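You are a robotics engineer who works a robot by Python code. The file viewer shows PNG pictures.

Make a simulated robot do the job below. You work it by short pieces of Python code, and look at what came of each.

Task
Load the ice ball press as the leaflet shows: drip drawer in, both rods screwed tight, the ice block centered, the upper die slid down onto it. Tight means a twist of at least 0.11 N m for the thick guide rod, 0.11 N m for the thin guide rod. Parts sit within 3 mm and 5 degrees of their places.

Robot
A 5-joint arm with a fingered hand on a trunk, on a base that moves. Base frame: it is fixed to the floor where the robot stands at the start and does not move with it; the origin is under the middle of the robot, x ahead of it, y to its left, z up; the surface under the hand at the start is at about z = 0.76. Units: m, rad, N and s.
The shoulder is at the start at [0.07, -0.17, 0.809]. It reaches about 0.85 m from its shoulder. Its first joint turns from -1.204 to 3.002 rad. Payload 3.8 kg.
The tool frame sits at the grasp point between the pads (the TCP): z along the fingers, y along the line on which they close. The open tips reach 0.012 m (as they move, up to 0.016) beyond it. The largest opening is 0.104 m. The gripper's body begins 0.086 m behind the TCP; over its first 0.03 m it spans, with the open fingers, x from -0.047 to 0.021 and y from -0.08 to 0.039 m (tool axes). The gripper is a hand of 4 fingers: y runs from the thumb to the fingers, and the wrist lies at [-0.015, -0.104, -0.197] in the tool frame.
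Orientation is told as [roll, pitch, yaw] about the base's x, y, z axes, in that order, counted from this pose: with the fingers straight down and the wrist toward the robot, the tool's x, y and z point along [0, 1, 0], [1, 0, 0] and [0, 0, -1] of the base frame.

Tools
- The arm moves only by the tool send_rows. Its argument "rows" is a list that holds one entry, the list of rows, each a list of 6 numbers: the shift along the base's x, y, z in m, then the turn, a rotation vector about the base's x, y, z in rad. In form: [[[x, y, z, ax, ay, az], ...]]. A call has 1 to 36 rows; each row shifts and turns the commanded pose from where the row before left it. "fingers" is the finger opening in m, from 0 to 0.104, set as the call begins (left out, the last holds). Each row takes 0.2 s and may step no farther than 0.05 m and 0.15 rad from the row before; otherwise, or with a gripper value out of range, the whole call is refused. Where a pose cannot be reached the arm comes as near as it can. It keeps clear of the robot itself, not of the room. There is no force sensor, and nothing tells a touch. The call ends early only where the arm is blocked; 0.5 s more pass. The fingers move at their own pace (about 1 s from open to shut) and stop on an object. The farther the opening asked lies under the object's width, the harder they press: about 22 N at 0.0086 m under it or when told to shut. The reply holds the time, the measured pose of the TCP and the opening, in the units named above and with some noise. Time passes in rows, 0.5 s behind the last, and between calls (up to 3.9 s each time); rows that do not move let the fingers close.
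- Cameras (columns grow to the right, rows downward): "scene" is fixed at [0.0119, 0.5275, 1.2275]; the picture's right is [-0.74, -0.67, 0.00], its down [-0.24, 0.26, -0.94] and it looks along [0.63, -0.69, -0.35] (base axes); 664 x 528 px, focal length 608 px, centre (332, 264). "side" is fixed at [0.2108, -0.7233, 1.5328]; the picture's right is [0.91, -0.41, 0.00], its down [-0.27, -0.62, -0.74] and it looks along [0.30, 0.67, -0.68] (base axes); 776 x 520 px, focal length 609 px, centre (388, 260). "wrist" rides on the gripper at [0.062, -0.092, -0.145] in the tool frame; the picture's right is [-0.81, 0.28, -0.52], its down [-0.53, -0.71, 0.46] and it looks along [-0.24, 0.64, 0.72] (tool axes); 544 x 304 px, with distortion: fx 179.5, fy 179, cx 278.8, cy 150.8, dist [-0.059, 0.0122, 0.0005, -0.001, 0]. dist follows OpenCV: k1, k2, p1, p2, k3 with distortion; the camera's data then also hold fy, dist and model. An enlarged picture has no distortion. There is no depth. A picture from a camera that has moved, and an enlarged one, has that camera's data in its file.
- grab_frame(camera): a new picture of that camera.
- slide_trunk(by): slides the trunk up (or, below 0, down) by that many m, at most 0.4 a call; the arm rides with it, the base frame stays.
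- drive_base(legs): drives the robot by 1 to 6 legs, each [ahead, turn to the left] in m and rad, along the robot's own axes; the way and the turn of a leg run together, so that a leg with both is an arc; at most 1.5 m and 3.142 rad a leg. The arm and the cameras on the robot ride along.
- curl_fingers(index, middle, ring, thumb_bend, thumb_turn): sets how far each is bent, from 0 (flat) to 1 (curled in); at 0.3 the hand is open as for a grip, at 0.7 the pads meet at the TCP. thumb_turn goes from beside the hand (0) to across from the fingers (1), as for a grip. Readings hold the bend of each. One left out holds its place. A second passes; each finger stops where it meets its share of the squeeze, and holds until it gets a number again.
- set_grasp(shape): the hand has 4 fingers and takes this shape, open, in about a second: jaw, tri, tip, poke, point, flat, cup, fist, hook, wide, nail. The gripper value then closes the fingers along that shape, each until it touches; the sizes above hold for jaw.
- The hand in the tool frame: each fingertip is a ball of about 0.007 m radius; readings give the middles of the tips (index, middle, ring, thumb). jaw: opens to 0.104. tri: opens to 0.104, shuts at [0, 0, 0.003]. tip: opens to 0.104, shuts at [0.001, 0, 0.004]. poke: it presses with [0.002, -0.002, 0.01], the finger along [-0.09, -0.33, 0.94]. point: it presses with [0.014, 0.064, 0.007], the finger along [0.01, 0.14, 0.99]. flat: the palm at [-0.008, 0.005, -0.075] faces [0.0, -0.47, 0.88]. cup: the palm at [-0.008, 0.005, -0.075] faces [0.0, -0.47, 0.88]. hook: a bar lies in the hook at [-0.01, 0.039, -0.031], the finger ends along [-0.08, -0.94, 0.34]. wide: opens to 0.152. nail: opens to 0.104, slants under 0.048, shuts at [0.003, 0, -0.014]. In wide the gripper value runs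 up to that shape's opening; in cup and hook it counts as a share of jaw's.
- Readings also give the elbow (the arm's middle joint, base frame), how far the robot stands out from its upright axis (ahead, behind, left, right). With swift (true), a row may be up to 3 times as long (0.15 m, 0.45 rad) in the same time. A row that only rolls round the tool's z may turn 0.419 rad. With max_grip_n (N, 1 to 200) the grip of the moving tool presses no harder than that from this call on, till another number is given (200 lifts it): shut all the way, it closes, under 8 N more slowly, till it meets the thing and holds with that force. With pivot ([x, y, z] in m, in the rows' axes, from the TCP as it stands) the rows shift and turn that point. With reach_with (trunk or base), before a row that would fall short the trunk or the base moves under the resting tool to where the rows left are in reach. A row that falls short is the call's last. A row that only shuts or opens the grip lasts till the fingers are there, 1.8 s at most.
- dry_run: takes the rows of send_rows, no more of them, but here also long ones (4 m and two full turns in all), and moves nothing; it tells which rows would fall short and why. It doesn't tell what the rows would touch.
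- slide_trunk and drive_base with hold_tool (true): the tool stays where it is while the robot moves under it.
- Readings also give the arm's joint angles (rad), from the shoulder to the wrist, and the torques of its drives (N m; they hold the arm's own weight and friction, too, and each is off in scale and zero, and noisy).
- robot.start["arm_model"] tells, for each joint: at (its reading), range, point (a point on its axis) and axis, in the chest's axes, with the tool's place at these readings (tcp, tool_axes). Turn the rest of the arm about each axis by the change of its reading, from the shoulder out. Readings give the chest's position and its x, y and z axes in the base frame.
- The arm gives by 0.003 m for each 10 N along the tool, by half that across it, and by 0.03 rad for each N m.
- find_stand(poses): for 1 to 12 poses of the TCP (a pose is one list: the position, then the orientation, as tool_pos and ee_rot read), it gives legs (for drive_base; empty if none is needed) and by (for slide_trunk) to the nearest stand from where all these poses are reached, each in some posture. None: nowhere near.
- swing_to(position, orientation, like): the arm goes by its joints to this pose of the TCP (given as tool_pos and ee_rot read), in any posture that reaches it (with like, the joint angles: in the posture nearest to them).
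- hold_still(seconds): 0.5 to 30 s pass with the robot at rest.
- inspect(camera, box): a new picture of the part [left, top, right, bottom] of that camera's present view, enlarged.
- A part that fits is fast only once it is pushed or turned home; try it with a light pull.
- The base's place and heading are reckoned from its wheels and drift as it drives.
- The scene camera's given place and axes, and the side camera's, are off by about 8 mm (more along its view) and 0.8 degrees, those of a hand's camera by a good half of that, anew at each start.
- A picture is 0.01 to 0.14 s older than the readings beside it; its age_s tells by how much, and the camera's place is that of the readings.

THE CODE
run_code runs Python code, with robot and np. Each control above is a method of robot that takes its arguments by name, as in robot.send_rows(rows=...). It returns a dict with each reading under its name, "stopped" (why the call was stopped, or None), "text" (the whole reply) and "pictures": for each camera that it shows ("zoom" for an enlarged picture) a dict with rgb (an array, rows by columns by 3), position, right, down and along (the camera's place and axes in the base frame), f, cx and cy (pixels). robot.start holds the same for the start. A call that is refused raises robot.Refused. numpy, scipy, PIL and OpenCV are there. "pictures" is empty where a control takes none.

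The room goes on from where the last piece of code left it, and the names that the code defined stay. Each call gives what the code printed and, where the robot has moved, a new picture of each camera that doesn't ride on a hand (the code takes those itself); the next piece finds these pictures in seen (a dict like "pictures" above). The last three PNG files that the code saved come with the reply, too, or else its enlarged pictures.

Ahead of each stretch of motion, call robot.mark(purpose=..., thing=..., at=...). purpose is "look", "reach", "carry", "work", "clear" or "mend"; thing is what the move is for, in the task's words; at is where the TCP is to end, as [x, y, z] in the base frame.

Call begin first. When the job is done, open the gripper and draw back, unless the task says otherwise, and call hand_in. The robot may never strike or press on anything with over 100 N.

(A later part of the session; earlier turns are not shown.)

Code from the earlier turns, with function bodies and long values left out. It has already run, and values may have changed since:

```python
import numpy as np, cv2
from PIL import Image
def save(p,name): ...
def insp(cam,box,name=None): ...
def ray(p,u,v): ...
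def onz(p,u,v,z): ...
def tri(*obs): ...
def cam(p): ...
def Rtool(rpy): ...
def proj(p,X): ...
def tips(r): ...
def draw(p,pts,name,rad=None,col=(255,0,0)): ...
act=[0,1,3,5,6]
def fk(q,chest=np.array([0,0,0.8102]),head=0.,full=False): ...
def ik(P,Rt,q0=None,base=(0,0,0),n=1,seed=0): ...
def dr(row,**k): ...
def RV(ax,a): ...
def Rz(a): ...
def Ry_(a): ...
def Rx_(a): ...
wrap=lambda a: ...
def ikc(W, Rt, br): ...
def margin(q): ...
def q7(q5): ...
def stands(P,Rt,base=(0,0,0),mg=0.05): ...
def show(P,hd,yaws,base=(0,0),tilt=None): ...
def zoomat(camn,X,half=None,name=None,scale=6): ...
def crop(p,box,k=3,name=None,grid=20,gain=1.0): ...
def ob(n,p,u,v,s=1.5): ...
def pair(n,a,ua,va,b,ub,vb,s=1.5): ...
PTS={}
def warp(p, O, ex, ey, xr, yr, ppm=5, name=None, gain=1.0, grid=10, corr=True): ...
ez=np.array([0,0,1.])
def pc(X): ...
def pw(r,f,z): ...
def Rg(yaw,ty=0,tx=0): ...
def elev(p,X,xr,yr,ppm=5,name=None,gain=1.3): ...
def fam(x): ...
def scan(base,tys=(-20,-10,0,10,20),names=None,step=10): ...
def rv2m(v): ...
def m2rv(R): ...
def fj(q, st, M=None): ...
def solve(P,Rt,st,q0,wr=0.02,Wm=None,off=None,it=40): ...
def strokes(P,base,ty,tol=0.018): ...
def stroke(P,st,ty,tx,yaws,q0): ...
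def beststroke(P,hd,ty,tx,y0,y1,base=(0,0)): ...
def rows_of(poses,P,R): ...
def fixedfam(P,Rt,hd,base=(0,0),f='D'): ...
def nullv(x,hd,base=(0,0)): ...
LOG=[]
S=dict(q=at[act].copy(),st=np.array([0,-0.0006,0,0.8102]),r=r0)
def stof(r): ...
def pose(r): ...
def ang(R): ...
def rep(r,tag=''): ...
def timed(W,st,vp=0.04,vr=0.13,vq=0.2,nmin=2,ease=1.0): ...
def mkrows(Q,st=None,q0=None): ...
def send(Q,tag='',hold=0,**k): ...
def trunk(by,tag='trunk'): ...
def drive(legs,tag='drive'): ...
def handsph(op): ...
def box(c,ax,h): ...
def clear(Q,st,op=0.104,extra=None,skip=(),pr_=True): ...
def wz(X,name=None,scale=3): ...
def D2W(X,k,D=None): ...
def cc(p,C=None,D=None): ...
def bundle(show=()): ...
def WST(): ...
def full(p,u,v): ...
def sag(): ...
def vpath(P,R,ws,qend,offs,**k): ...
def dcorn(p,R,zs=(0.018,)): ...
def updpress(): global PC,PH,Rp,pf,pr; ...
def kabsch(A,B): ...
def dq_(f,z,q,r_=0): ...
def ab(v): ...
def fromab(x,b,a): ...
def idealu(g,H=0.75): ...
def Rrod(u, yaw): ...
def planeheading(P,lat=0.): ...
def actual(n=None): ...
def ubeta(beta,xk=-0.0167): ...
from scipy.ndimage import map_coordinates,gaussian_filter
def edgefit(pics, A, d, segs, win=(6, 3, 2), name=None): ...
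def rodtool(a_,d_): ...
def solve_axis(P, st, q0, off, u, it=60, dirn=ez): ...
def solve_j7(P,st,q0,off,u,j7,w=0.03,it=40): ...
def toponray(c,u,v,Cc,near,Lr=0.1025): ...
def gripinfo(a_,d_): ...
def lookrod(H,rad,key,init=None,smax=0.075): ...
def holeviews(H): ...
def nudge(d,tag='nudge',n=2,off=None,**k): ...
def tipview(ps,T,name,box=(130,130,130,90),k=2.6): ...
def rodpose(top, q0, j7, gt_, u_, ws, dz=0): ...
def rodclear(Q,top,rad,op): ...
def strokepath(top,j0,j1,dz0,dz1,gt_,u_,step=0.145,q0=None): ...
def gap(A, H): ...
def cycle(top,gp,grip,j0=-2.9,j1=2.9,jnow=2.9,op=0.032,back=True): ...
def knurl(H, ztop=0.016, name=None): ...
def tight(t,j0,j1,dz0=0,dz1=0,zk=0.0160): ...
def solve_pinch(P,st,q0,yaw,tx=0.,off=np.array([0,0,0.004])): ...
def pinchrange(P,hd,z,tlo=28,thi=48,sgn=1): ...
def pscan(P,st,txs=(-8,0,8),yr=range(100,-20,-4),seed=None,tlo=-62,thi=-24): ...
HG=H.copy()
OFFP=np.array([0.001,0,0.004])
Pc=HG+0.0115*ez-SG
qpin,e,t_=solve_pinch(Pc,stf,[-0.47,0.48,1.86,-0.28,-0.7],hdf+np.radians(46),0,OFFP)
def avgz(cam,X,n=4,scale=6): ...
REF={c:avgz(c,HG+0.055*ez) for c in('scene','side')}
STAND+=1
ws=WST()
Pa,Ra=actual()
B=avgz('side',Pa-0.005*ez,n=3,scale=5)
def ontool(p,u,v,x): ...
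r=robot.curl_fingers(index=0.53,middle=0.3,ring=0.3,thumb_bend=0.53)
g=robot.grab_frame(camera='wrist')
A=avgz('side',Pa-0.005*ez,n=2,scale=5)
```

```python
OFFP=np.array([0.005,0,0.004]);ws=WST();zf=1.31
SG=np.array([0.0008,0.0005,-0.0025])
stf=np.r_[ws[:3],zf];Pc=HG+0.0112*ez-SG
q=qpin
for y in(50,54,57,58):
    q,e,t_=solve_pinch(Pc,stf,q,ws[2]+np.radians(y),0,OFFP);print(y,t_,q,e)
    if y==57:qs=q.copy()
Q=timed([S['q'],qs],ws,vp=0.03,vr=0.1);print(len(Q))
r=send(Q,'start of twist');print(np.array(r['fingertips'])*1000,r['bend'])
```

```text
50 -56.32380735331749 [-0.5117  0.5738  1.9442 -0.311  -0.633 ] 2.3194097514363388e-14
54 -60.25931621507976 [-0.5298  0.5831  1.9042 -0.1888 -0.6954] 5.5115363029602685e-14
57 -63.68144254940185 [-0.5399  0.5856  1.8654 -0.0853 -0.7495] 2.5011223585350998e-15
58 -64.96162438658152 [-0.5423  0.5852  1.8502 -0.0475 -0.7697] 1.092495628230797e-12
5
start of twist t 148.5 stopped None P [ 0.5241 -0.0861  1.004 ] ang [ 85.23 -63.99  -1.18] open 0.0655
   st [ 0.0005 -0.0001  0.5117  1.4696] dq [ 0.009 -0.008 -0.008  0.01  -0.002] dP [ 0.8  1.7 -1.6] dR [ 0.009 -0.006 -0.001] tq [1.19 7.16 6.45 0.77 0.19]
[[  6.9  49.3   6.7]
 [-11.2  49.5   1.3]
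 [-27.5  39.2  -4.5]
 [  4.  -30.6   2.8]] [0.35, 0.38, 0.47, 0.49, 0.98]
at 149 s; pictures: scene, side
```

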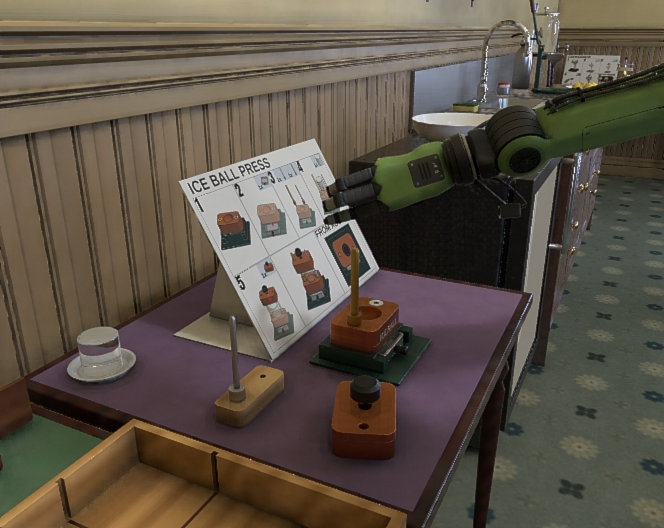

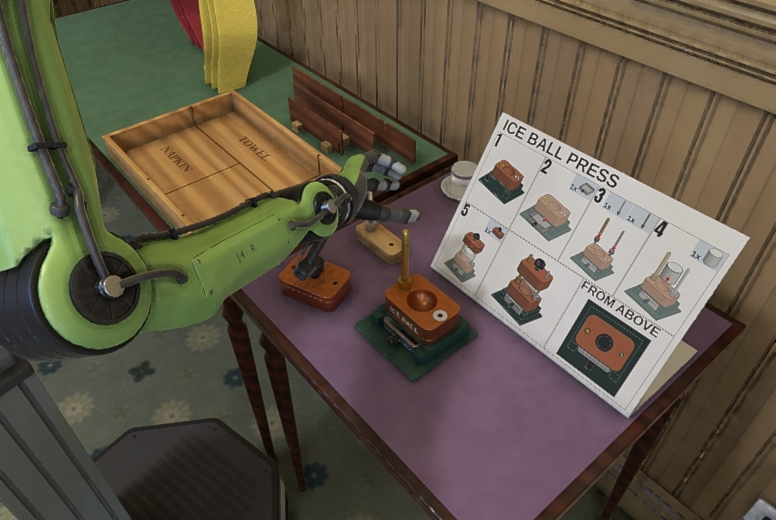

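```python
Pa,Ra=actual();T=Pa+np.array(S['r']['fingertips'])@Ra.T;print(T,'pinch pt',Pa+Ra@OFFP,'-> after descent',Pa+Ra@OFFP-(ws[3]-zf)*ez-HG)
A=avgz('scene',Pa-0.01*ez,n=3,scale=5);B=avgz('side',Pa-0.005*ez,n=3,scale=5)
tipview([A,B],T,'a.png',box=(170,150,200,200),k=2.3)
pw_,wv=wz(HG+0.06*ez,'w.png',scale=2);wv['stand']=STAND;pw_['stand']=STAND
print(2*proj(cc(pw_),np.array([HG+0.118*ez,HG,PTS['white']])))
```

```text
[[ 0.5299 -0.0409  0.9953]
 [ 0.533  -0.0411  1.0139]
 [ 0.5341 -0.0516  1.031 ]
 [ 0.5219 -0.1204  0.9989]] pinch pt [ 0.5247 -0.0899  0.9978] -> after descent [-0.0002  0.0009  0.0132]
scene [[175.0, 274.9], [166.6, 204.7], [190.1, 133.3], [387.9, 206.7]]
side [[325.3, 174.0], [335.0, 120.7], [354.0, 90.1], [416.8, 321.2]]
[[768.5685 363.6941]
 [400.9677 255.9601]
 [212.3958 546.7341]]
at 149 s; pictures: a.png, w.png
```

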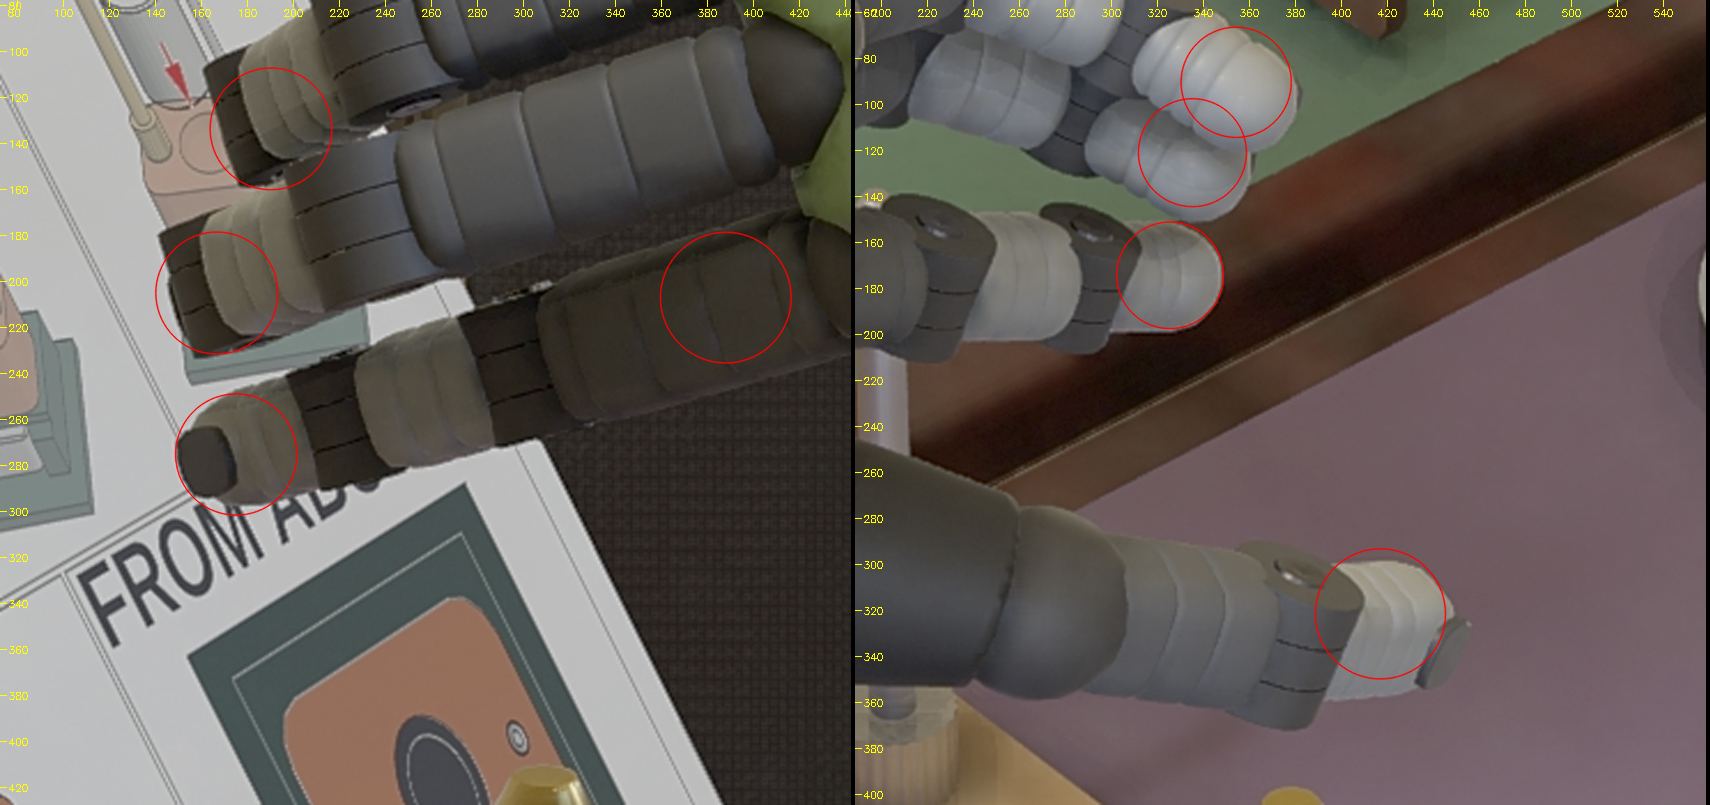

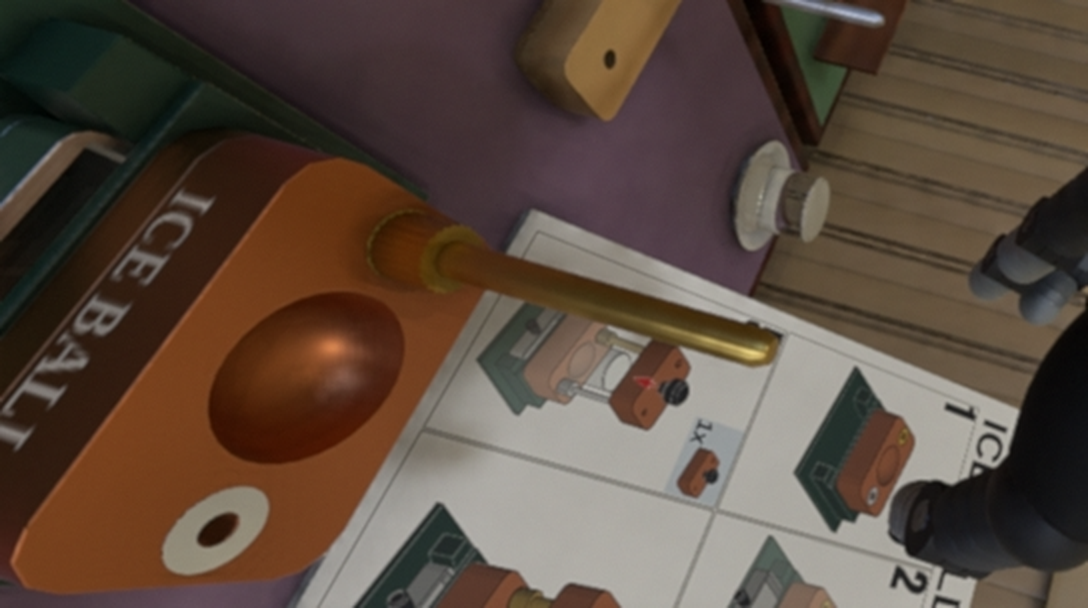

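```python
r=trunk(-0.160);S['st'][3]=stof(r)[3]-0.0011;print(np.array(r['fingertips'])*1000,r['bend'])
def pinchview(H,name='a.png'):
    Pa,Ra=actual();T=Pa+np.array(S['r']['fingertips'])@Ra.T
    print('index,thumb rel hole',(1000*(T[[0,3]]-H)).round(1).tolist(),'pinch pt',(1000*(Pa+Ra@OFFP-H)).round(1))
    A=avgz('scene',H+0.012*ez,n=2);B=avgz('side',H+0.012*ez,n=2)
    tipview([A,B],T,name,box=(170,130,170,130),k=2.4)
    p,wv=wz(H+0.012*ez,'w.png',scale=3);return A,B,p
A,B,Pw=pinchview(HG)
```

```text
trunk t 150.8 stopped None P [ 0.5246 -0.0865  0.8453] ang [ 84.99 -64.11  -1.31] open 0.0653
   st [ 0.0006 -0.0004  0.5117  1.3088] dq [ 0.011 -0.012 -0.015  0.015 -0.006] dP [1.2 1.6 0.5] dR [ 0.009 -0.008 -0.003] tq [1.3  7.12 5.98 0.95 0.12]
[[  6.9  49.3   6.7]
 [-10.8  58.8   4.2]
 [-27.3  59.9   0.3]
 [  4.  -30.6   2.8]] [0.35, 0.3, 0.3, 0.5, 0.97]
index,thumb rel hole [[5.6, 49.6, 10.6], [-2.6, -30.0, 14.1]] pinch pt [ 0.3  0.5 13. ]
scene [[159.2, 303.5], [113.8, 242.9], [99.5, 175.2], [398.8, 193.3]]
side [[320.4, 141.9], [327.3, 71.3], [338.8, 21.7], [417.5, 326.9]]
at 151 s; pictures: scene, side, a.png, w.png
```

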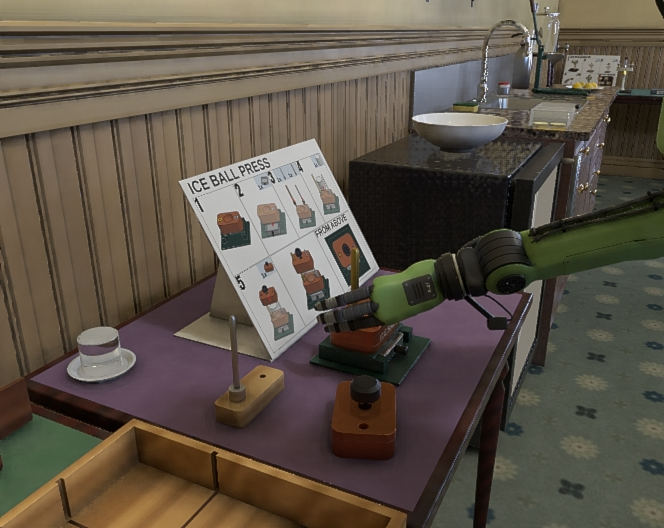

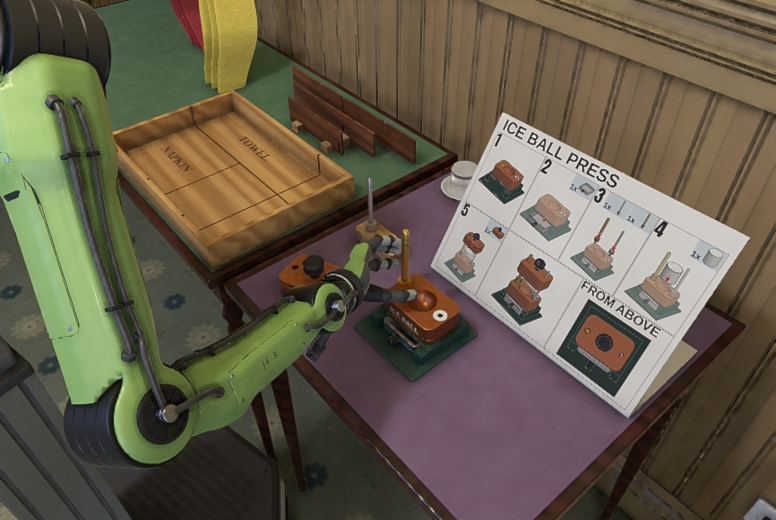

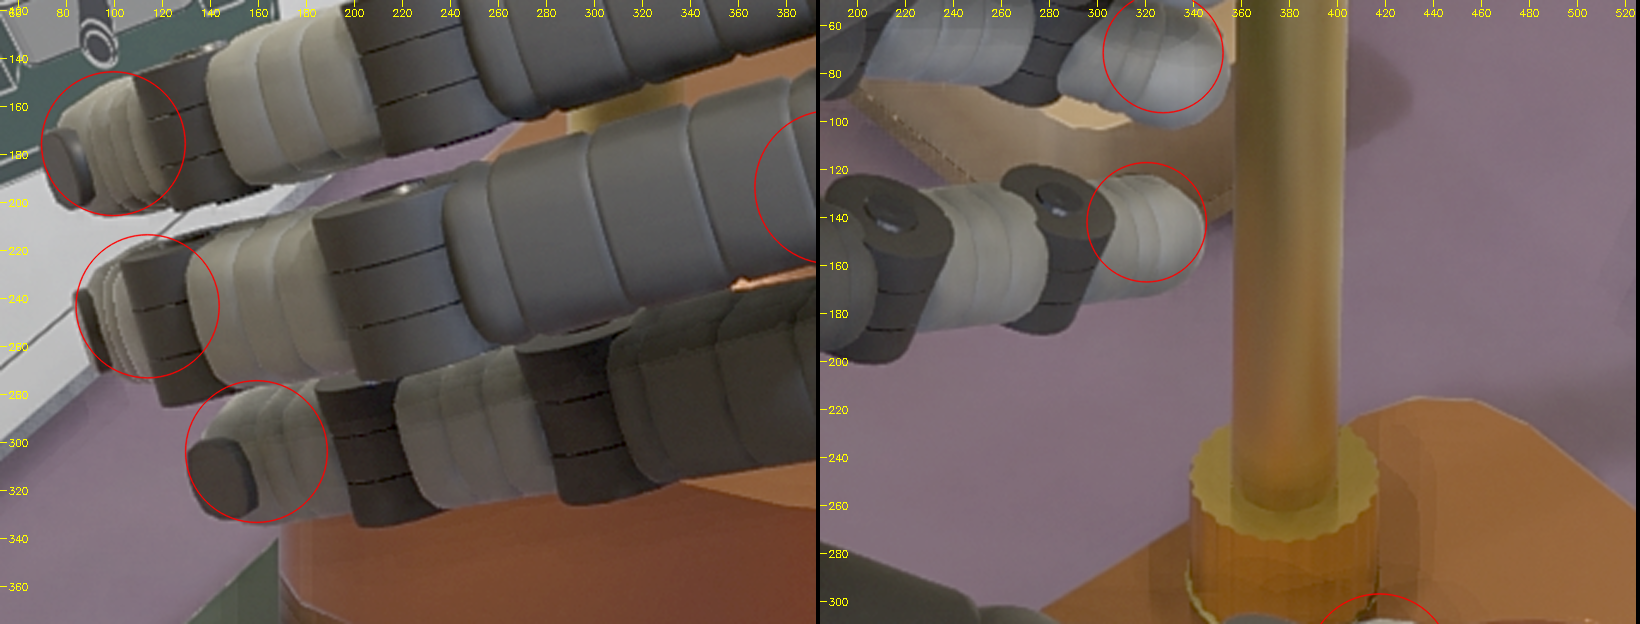

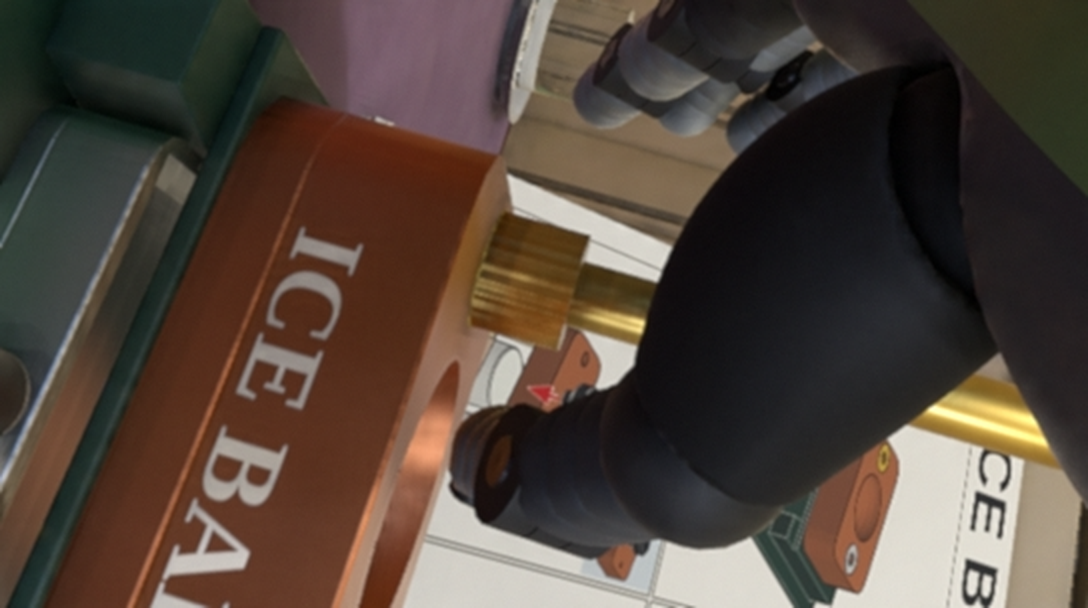

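```python
def wover(p,H,name='w.png',R_=0.0105):
    p['stand']=STAND;c=cc(p);Pa,Ra=actual();T=Pa+np.array(S['r']['fingertips'])@Ra.T
    k=2.5;im=cv2.resize((255*(p['rgb']/255.)**0.7).astype(np.uint8),None,fx=k,fy=k,interpolation=cv2.INTER_CUBIC)
    th=np.linspace(0,6.283,60)
    for z in(0,0.0157):
        uv=proj(c,H+z*ez+R_*np.c_[np.cos(th),np.sin(th),0*th]);cv2.polylines(im,[((uv+.5)*k*16).astype(np.int32)],True,(0,255,0),1,cv2.LINE_AA,4)
    for i,X in enumerate(T):
        a,b=proj(c,X)[0];rad=(0.008 if i==3 else 0.007)*c['f']/((X-c['position'])@c['along'])
        cv2.circle(im,(int((a+.5)*k*16),int((b+.5)*k*16)),int(rad*k*16),(255,0,0),1,cv2.LINE_AA,4)
    Image.fromarray(im).save(name)
wover(Pw,HG)
c=cc(B);T=actual()[0]+np.array(S['r']['fingertips'])@actual()[1].T
tipview([B],T,'a.png',box=(170,30,170,220),k=3)
```

```text
side [[320.4, 141.9], [327.3, 71.3], [338.8, 21.7], [417.5, 326.9]]
at 151 s; pictures: w.png, a.png
```

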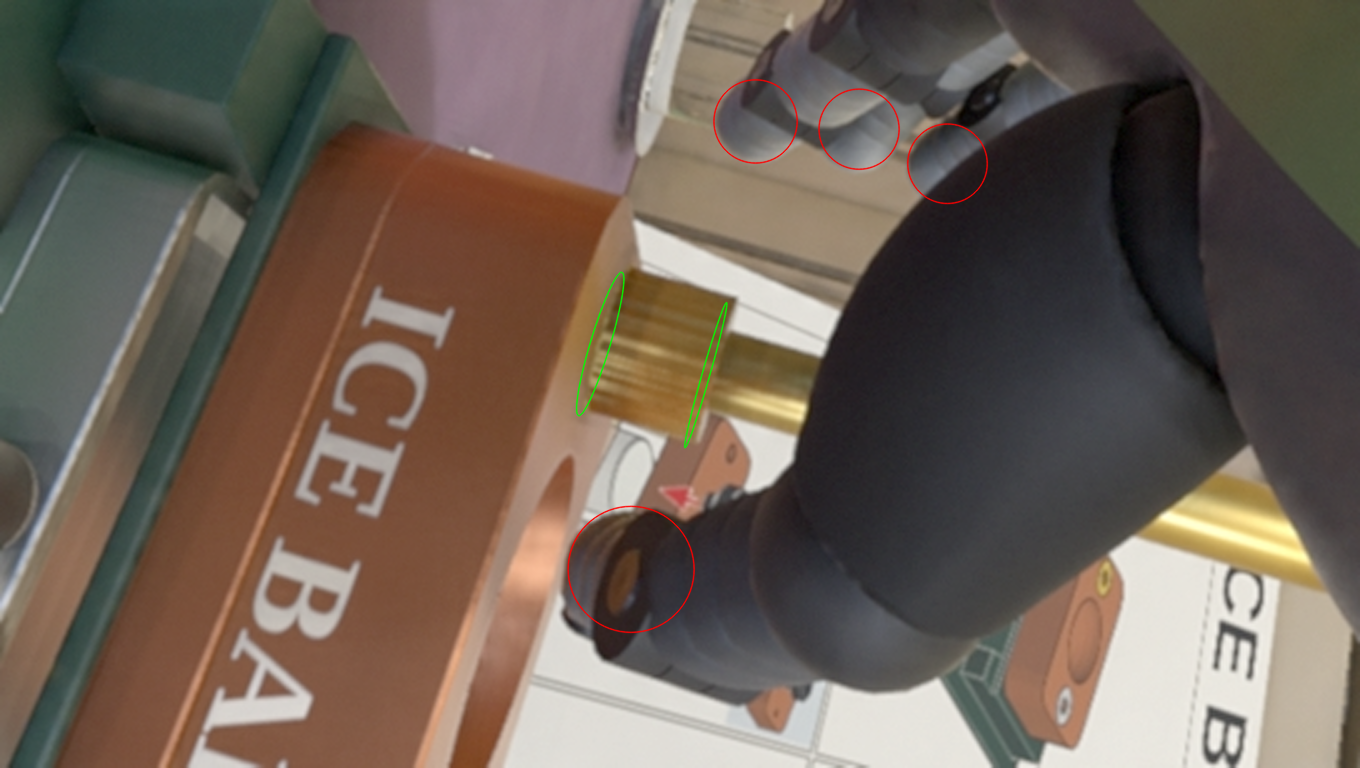

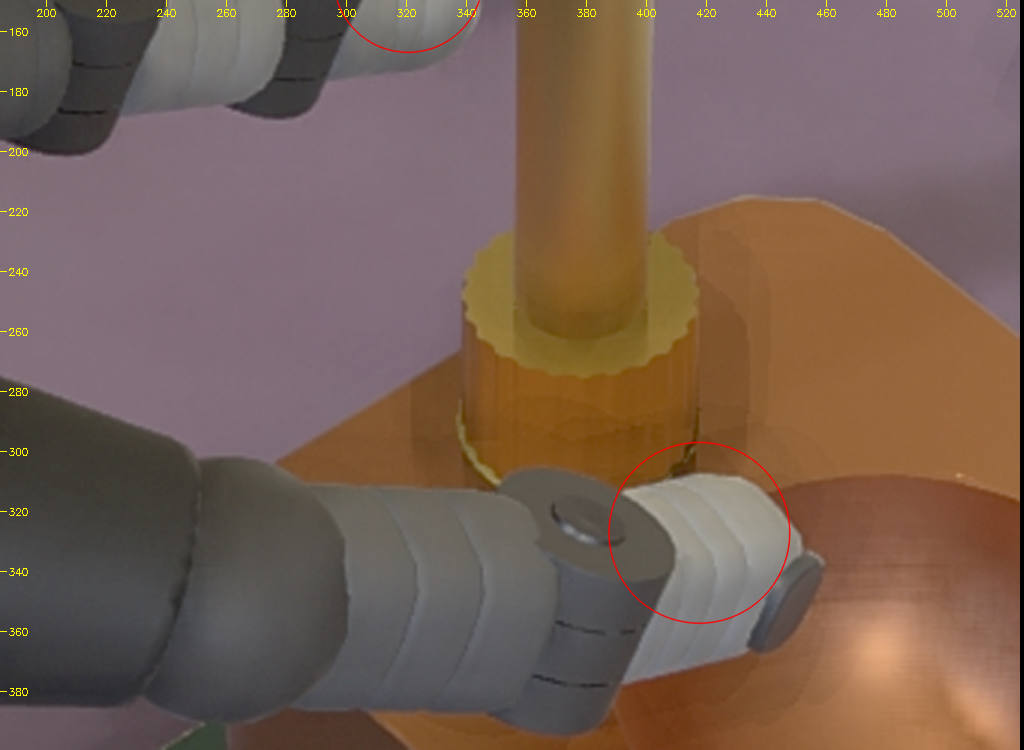

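```python
robot.mark(purpose='work',thing='thick guide rod (screw tight)',at=[0.525,-0.091,0.838])
def fr(r):print('   tips',(1000*np.array(r['fingertips'])[[0,3]]).round(1).tolist(),r['bend'])
r=robot.curl_fingers(index=0.76,thumb_bend=0.76);rep(r,'pinch');fr(r)
r=robot.hold_still(seconds=1.0);rep(r,'pinch2');fr(r)
def pinchview(H,name='a.png'):
    Pa,Ra=actual();T=Pa+np.array(S['r']['fingertips'])@Ra.T
    print('index,thumb rel hole',(1000*(T[[0,3]]-H)).round(1).tolist(),'pinch pt',(1000*(Pa+Ra@OFFP-H)).round(1))
    B=avgz('side',H+0.012*ez,n=3);u,v=proj(cc(B),H+0.012*ez)[0].astype(int)
    Image.fromarray(crop(B,(u-150,v-130,u+150,v+110),3.5,None,gain=1.3)).save(name)
    p,wv=wz(H+0.012*ez,None,scale=4);wover(p,H);return B,p
B,Pw=pinchview(HG)
```

```text
pinch t 152.1 stopped None P [ 0.524  -0.0899  0.8424] ang [ 85.42 -63.83  -0.39] open 0.0148
   st [-0.0001 -0.0026  0.5112  1.3099] dq [ 0.009 -0.012 -0.018  0.012 -0.007] dP [ 1.3  0.7 -3.5] dR [ 0.003 -0.003 -0.009] tq [3.4  5.44 8.71 2.08 0.32]
   tips [[6.1, 19.1, 6.7], [5.1, -9.3, 4.4]] [0.56, 0.3, 0.3, 0.7, 0.99]
pinch2 t 153.1 stopped None P [ 0.5243 -0.0894  0.8427] ang [ 85.41 -64.    -0.65] open 0.0148
   st [-0.0003 -0.0029  0.5117  1.3099] dq [ 0.011 -0.014 -0.018  0.012 -0.009] dP [ 1.8  1.2 -3.2] dR [ 0.005 -0.006 -0.006] tq [3.07 5.03 8.15 2.08 0.37]
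   tips [[7.9, 18.0, 7.4], [4.7, -11.2, 4.5]] [0.57, 0.3, 0.3, 0.69, 0.99]
index,thumb rel hole [[3.2, 15.4, 6.4], [-0.3, -13.7, 10.4]] pinch pt [ 0.  -2.5 10.4]
at 153 s; pictures: scene, side, a.png, w.png
```

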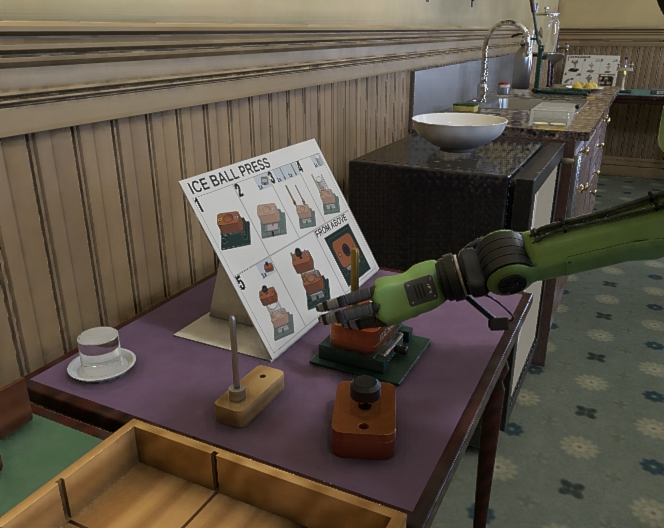

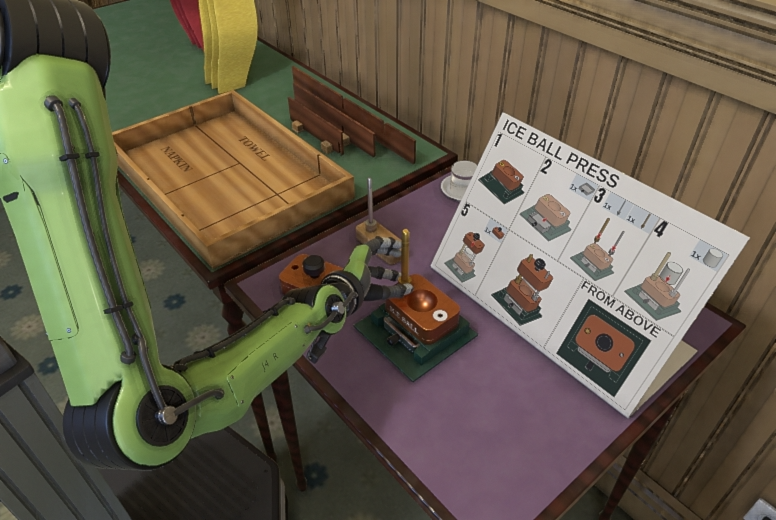

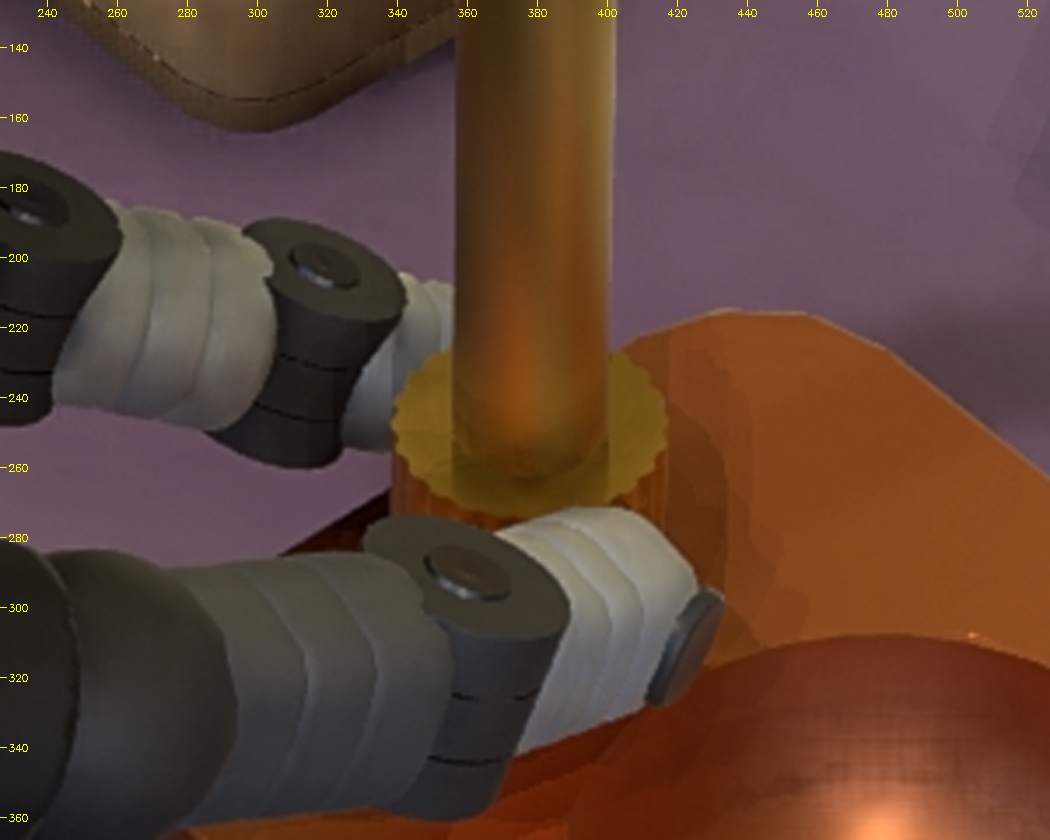

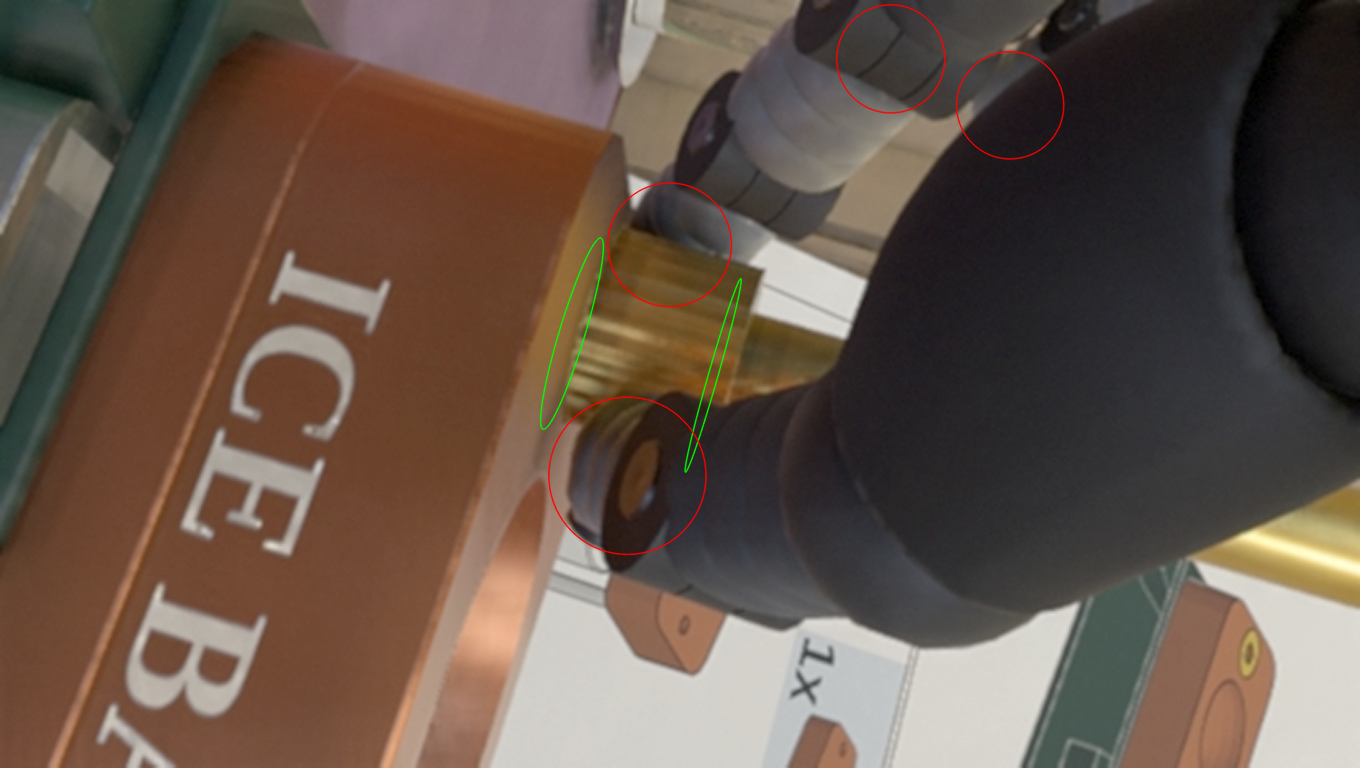

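```python
def kphase(p,H,ztop=0.0157,arcs=((-110,110),),show=None):
    c=cc(p);acc=p['rgb'].astype(float);dvw=c['position']-H;a0=np.arctan2(dvw[1],dvw[0])
    th=a0+np.radians(np.arange(-180,180,0.5));rs=np.arange(0.0085,0.0122,0.0001);im=[]
    for rr in rs:
        uv=proj(c,H+ztop*ez+rr*np.c_[np.cos(th),np.sin(th),0*th]);im.append(np.stack([map_coordinates(acc[...,k],[uv[:,1],uv[:,0]],order=3) for k in range(3)],1))
    im=np.array(im);g=im[...,1]/(im.sum(2)+1);sig=g[(rs>0.0095)&(rs<0.0113)].mean(0);sig=sig-gaussian_filter(sig,15);out=[]
    for a,b in arcs:
        w=np.zeros(len(th));m=(th-a0>=np.radians(a))&(th-a0<=np.radians(b));w[m]=np.hanning(m.sum())
        F=(sig*w*np.exp(-24j*th)).sum();out.append((round(float(np.degrees(np.angle(F))/24%15),1),round(float(abs(F)),2)))
    return out,im
def force(r,base,fit7=False):
    q=np.array(r['joint angles'])[act];p,R,J,_=fj(q,WST());o=R@OFFP;Jv=J[:3]+np.cross(J[3:].T,o).T
    d=np.array(r['joint torques'])[act]-base;w=1/np.array([0.7,0.5,0.4,0.15,0.05])
    A_=np.c_[Jv.T,J[5]] if fit7 else Jv.T
    x=np.linalg.lstsq(A_*w[:,None],d*w,rcond=None)[0]
    return x.round(3),(A_@x-d).round(2)     # what the hand exerts on the rod: force, twist about +z
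ARC=((-110,-40),(-40,40),(40,110),(-110,110))
o1,i1=kphase(REF['side'],HG,arcs=ARC);o2,i2=kphase(B,HG,arcs=ARC);print(o1,o2)
Image.fromarray(np.clip(np.vstack([i1,i2])*1.4,0,255).astype(np.uint8)).resize((1440,400),Image.BICUBIC).save('a.png')
base=np.array([1.25,7.14,6.2,0.86,0.15]);print(force(S['r'],base),force(S['r'],base,True))
```

```text
[(8.4, 0.21), (8.4, 0.26), (8.0, 0.17), (8.4, 0.66)] [(9.2, 0.16), (9.4, 0.11), (7.9, 0.18), (8.5, 0.46)]
(array([ 1.362, 10.466, -2.952]), array([ 0.12,  0.22,  0.28, -0.09,  0.02])) (array([ 2.165, 12.315, -5.281,  0.3  ]), array([ 0.07, -0.12,  0.11, -0.04, -0.01]))
at 153 s; pictures: a.png
```

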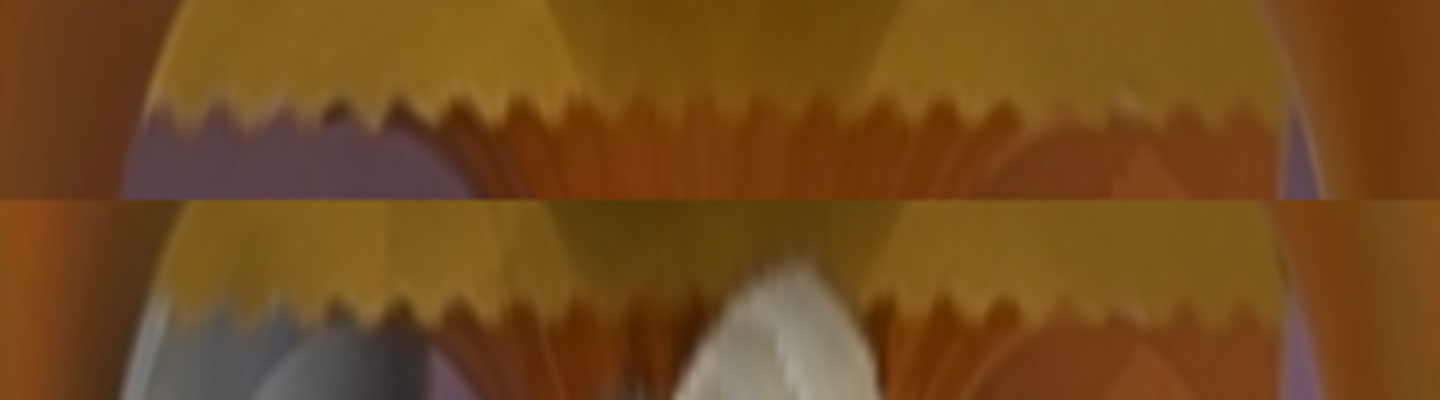

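```python
TW=dict(y=57.,H=HG,Pc=Pc.copy(),base=base)
def gtorque(q):
    return 0
def twist(y1,dP=(0,0,0),step=3.,show=True):
    ws=WST();ws[:2]=stf[:2];ws[2]=stf[2];ws[3]=stf[3];n=int(np.ceil(abs(y1-TW['y'])/step));q=S['q'];Q=[]
    for i in range(1,n+1):
        q,e,t_=solve_pinch(TW['Pc']+np.array(dP)*1e-3*i/n,ws,q,ws[2]+np.radians(TW['y']+(y1-TW['y'])*i/n),0,OFFP);Q.append(q)
    TW['y']=y1;TW['Pc']=TW['Pc']+np.array(dP)*1e-3
    r=send(Q,'twist');fr(r);B,Pw=pinchview(TW['H']);o,im=kphase(B,TW['H'],arcs=ARC);print('ty',round(t_),'knurl',o)
    TW.setdefault('ims',[]).append(im);return r
print(fj(S['q'],stf)[0]+fj(S['q'],stf)[1]@OFFP-Pc)
r=twist(45.);print(force(r,base),force(r,base,True))
```

```text
[-0. -0.  0.]
twist t 154.2 stopped None P [ 0.5245 -0.091   0.8425] ang [ 73.99 -52.08  -0.56] open 0.0162
   st [-0.0002 -0.0021  0.512   1.3099] dq [ 0.002 -0.005 -0.015  0.019 -0.003] dP [ 0.6 -1.2 -3.5] dR [ 0.005 -0.004  0.002] tq [3.26 5.68 7.24 1.53 0.3 ]
   tips [[8.8, 18.9, 7.7], [4.1, -11.1, 4.3]] [0.56, 0.3, 0.3, 0.69, 0.99]
index,thumb rel hole [[4.7, 14.1, 4.9], [-3.4, -14.9, 10.5]] pinch pt [-1.1 -4.  10.1]
ty -52 knurl [(7.7, 0.17), (1.3, 0.02), (8.1, 0.19), (8.5, 0.13)]
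(array([ 2.586,  6.399, -3.019]), array([-0.52,  0.3 , -0.19,  0.11,  0.  ])) (array([ 2.617,  6.194, -2.754, -0.038]), array([-0.46,  0.36, -0.17,  0.1 ,  0.01]))
at 154 s; pictures: scene, side, a.png, w.png
```

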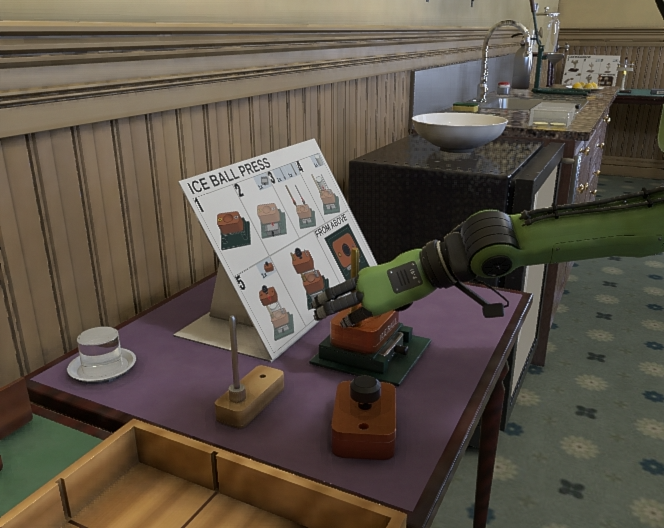

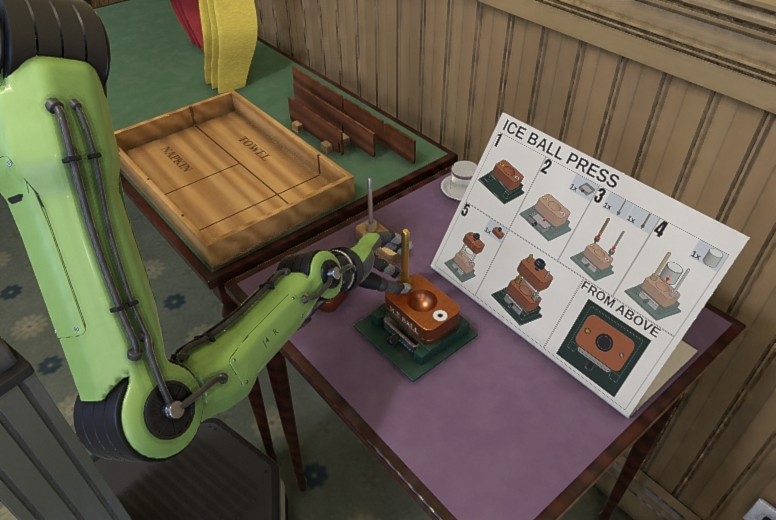

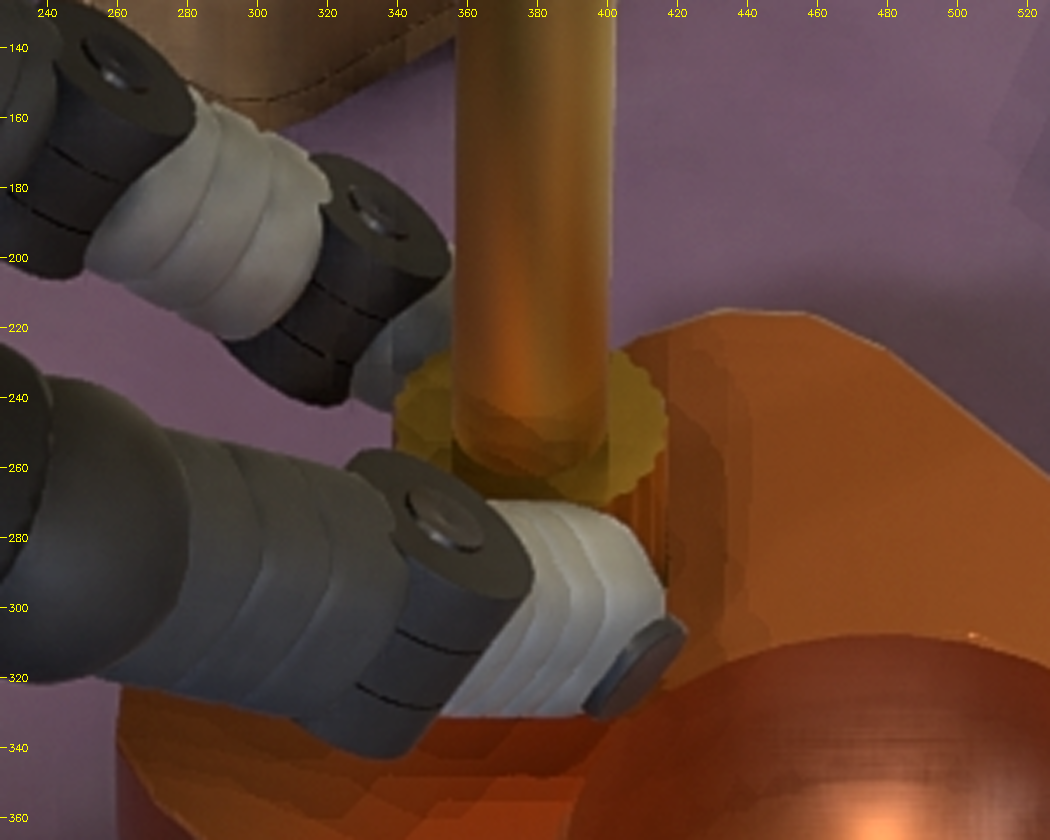

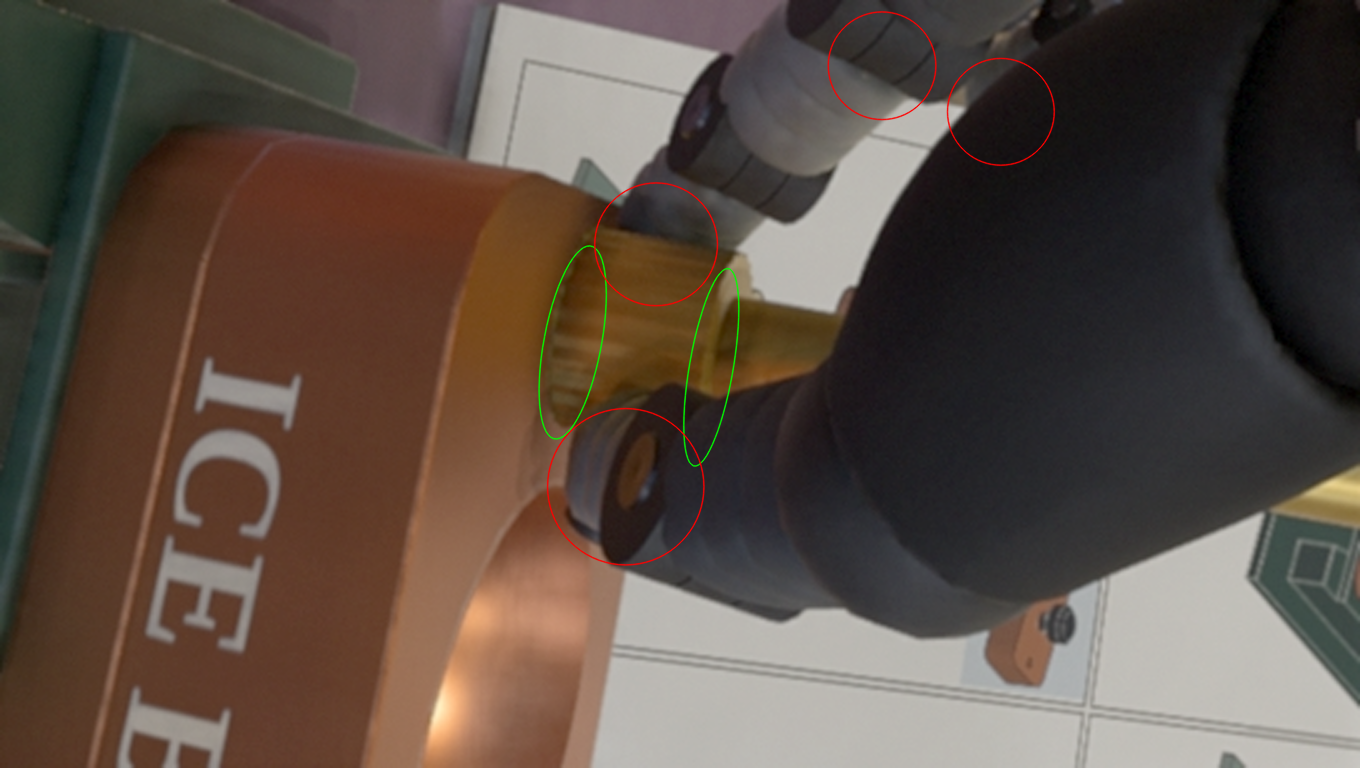

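```python
Pa,Ra=actual();T=Pa+np.array(S['r']['fingertips'])@Ra.T
A=avgz('scene',HG+0.012*ez,n=3)
c=cc(A);u,v=proj(c,HG+0.01*ez)[0].astype(int)
tipview([A],T,'a.png',box=(170,130,170,130),k=4)
```

```text
scene [[260.7, 276.5], [100.0, 234.0], [80.8, 165.7], [362.4, 227.0]]
at 154 s; pictures: a.png
```

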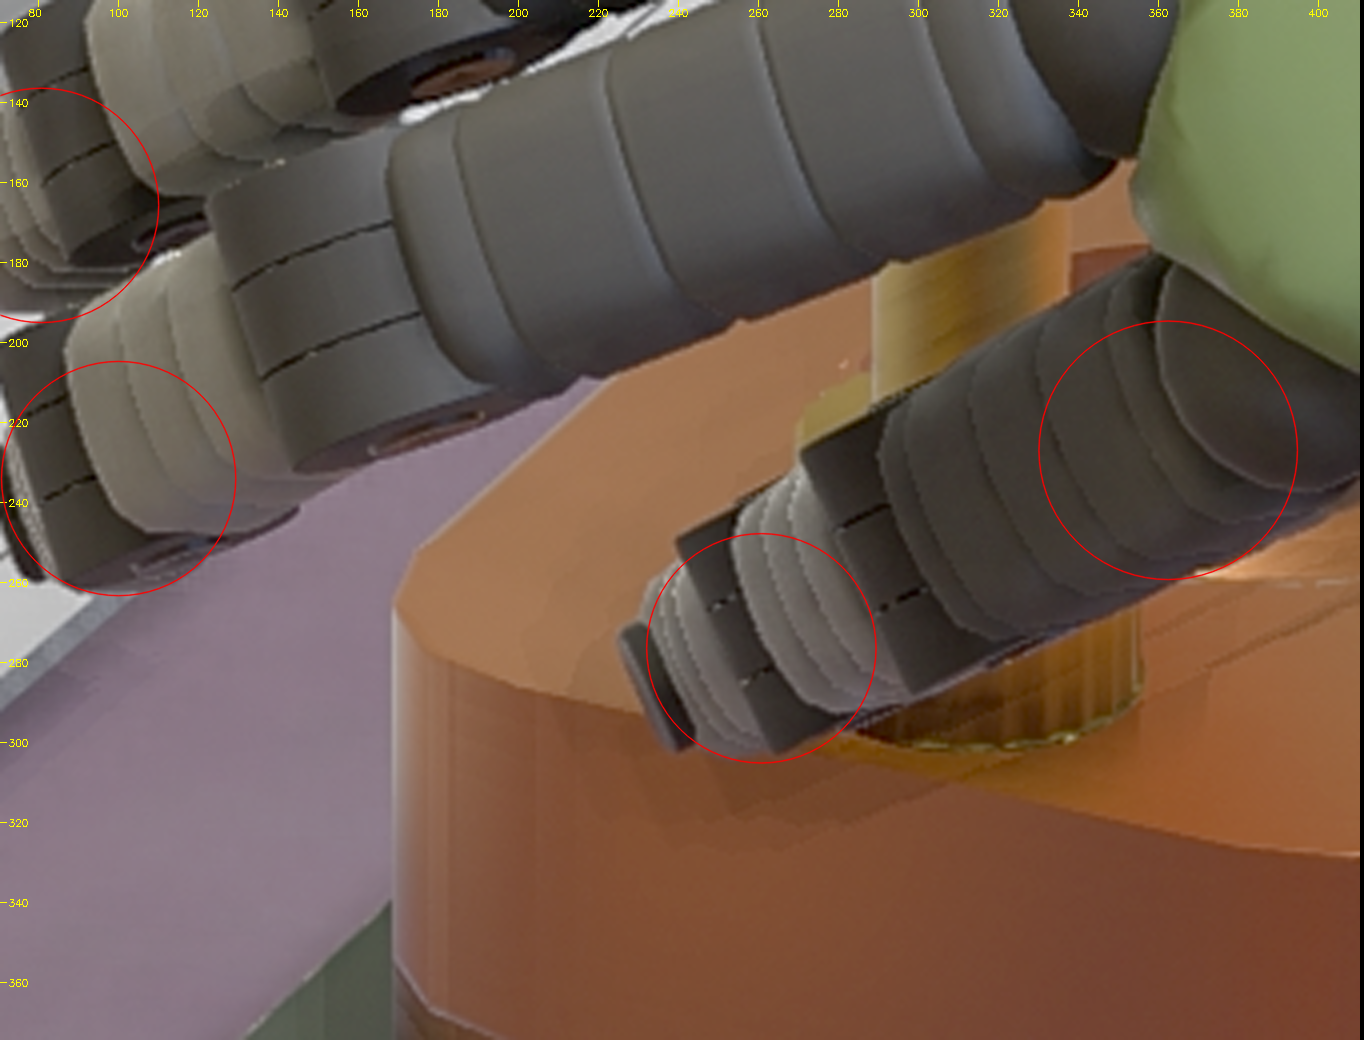

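```python
TW['tx']=0.
def twist(y1,dP=(0,0,0),tx1=None,step=3.,n=None):
    ws=stf;n=n or int(np.ceil(abs(y1-TW['y'])/step));q=S['q'];Q=[];tx1=TW['tx'] if tx1 is None else tx1
    for i in range(1,n+1):
        q,e,t_=solve_pinch(TW['Pc']+np.array(dP)*1e-3*i/n,ws,q,ws[2]+np.radians(TW['y']+(y1-TW['y'])*i/n),np.radians(TW['tx']+(tx1-TW['tx'])*i/n),OFFP);Q.append(q)
    TW['y']=y1;TW['Pc']=TW['Pc']+np.array(dP)*1e-3;TW['tx']=tx1
    r=send(Q,'twist');fr(r);B,Pw=pinchview(TW['H']);o,im=kphase(B,TW['H'],arcs=ARC);print('ty',round(t_),'knurl',o)
    TW.setdefault('ims',[]).append(im);return r
ARC=((-125,-70),(40,110),(70,125))
print(kphase(REF['side'],HG,arcs=ARC)[0])
r=twist(33.,(0,0,2.5),3.);print(force(r,base),force(r,base,True))
```

```text
[(8.4, 0.15), (8.0, 0.17), (7.5, 0.15)]
twist t 155.4 stopped None P [ 0.5246 -0.0892  0.8437] ang [ 59.58 -41.64  -4.14] open 0.0159
   st [-0.0015 -0.0011  0.5117  1.3102] dq [ 0.001 -0.006 -0.014  0.013 -0.004] dP [ 1.2  0.5 -5.1] dR [0.003 0.002 0.   ] tq [5.79 6.71 7.76 1.98 0.18]
   tips [[8.0, 19.4, 8.3], [6.2, -10.3, 3.9]] [0.55, 0.3, 0.3, 0.7, 0.99]
index,thumb rel hole [[7.9, 15.7, 7.2], [-7.6, -10.0, 10.1]] pinch pt [-1.9 -1.4 11.3]
ty -42 knurl [(7.8, 0.16), (7.8, 0.21), (7.3, 0.19)]
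(array([ 6.168,  5.166, -0.752]), array([-1.07,  0.42, -0.18,  0.16, -0.  ])) (array([ 6.375,  4.811, -0.351, -0.069]), array([-0.93,  0.57, -0.16,  0.14,  0.01]))
at 155 s; pictures: scene, side, a.png, w.png
```

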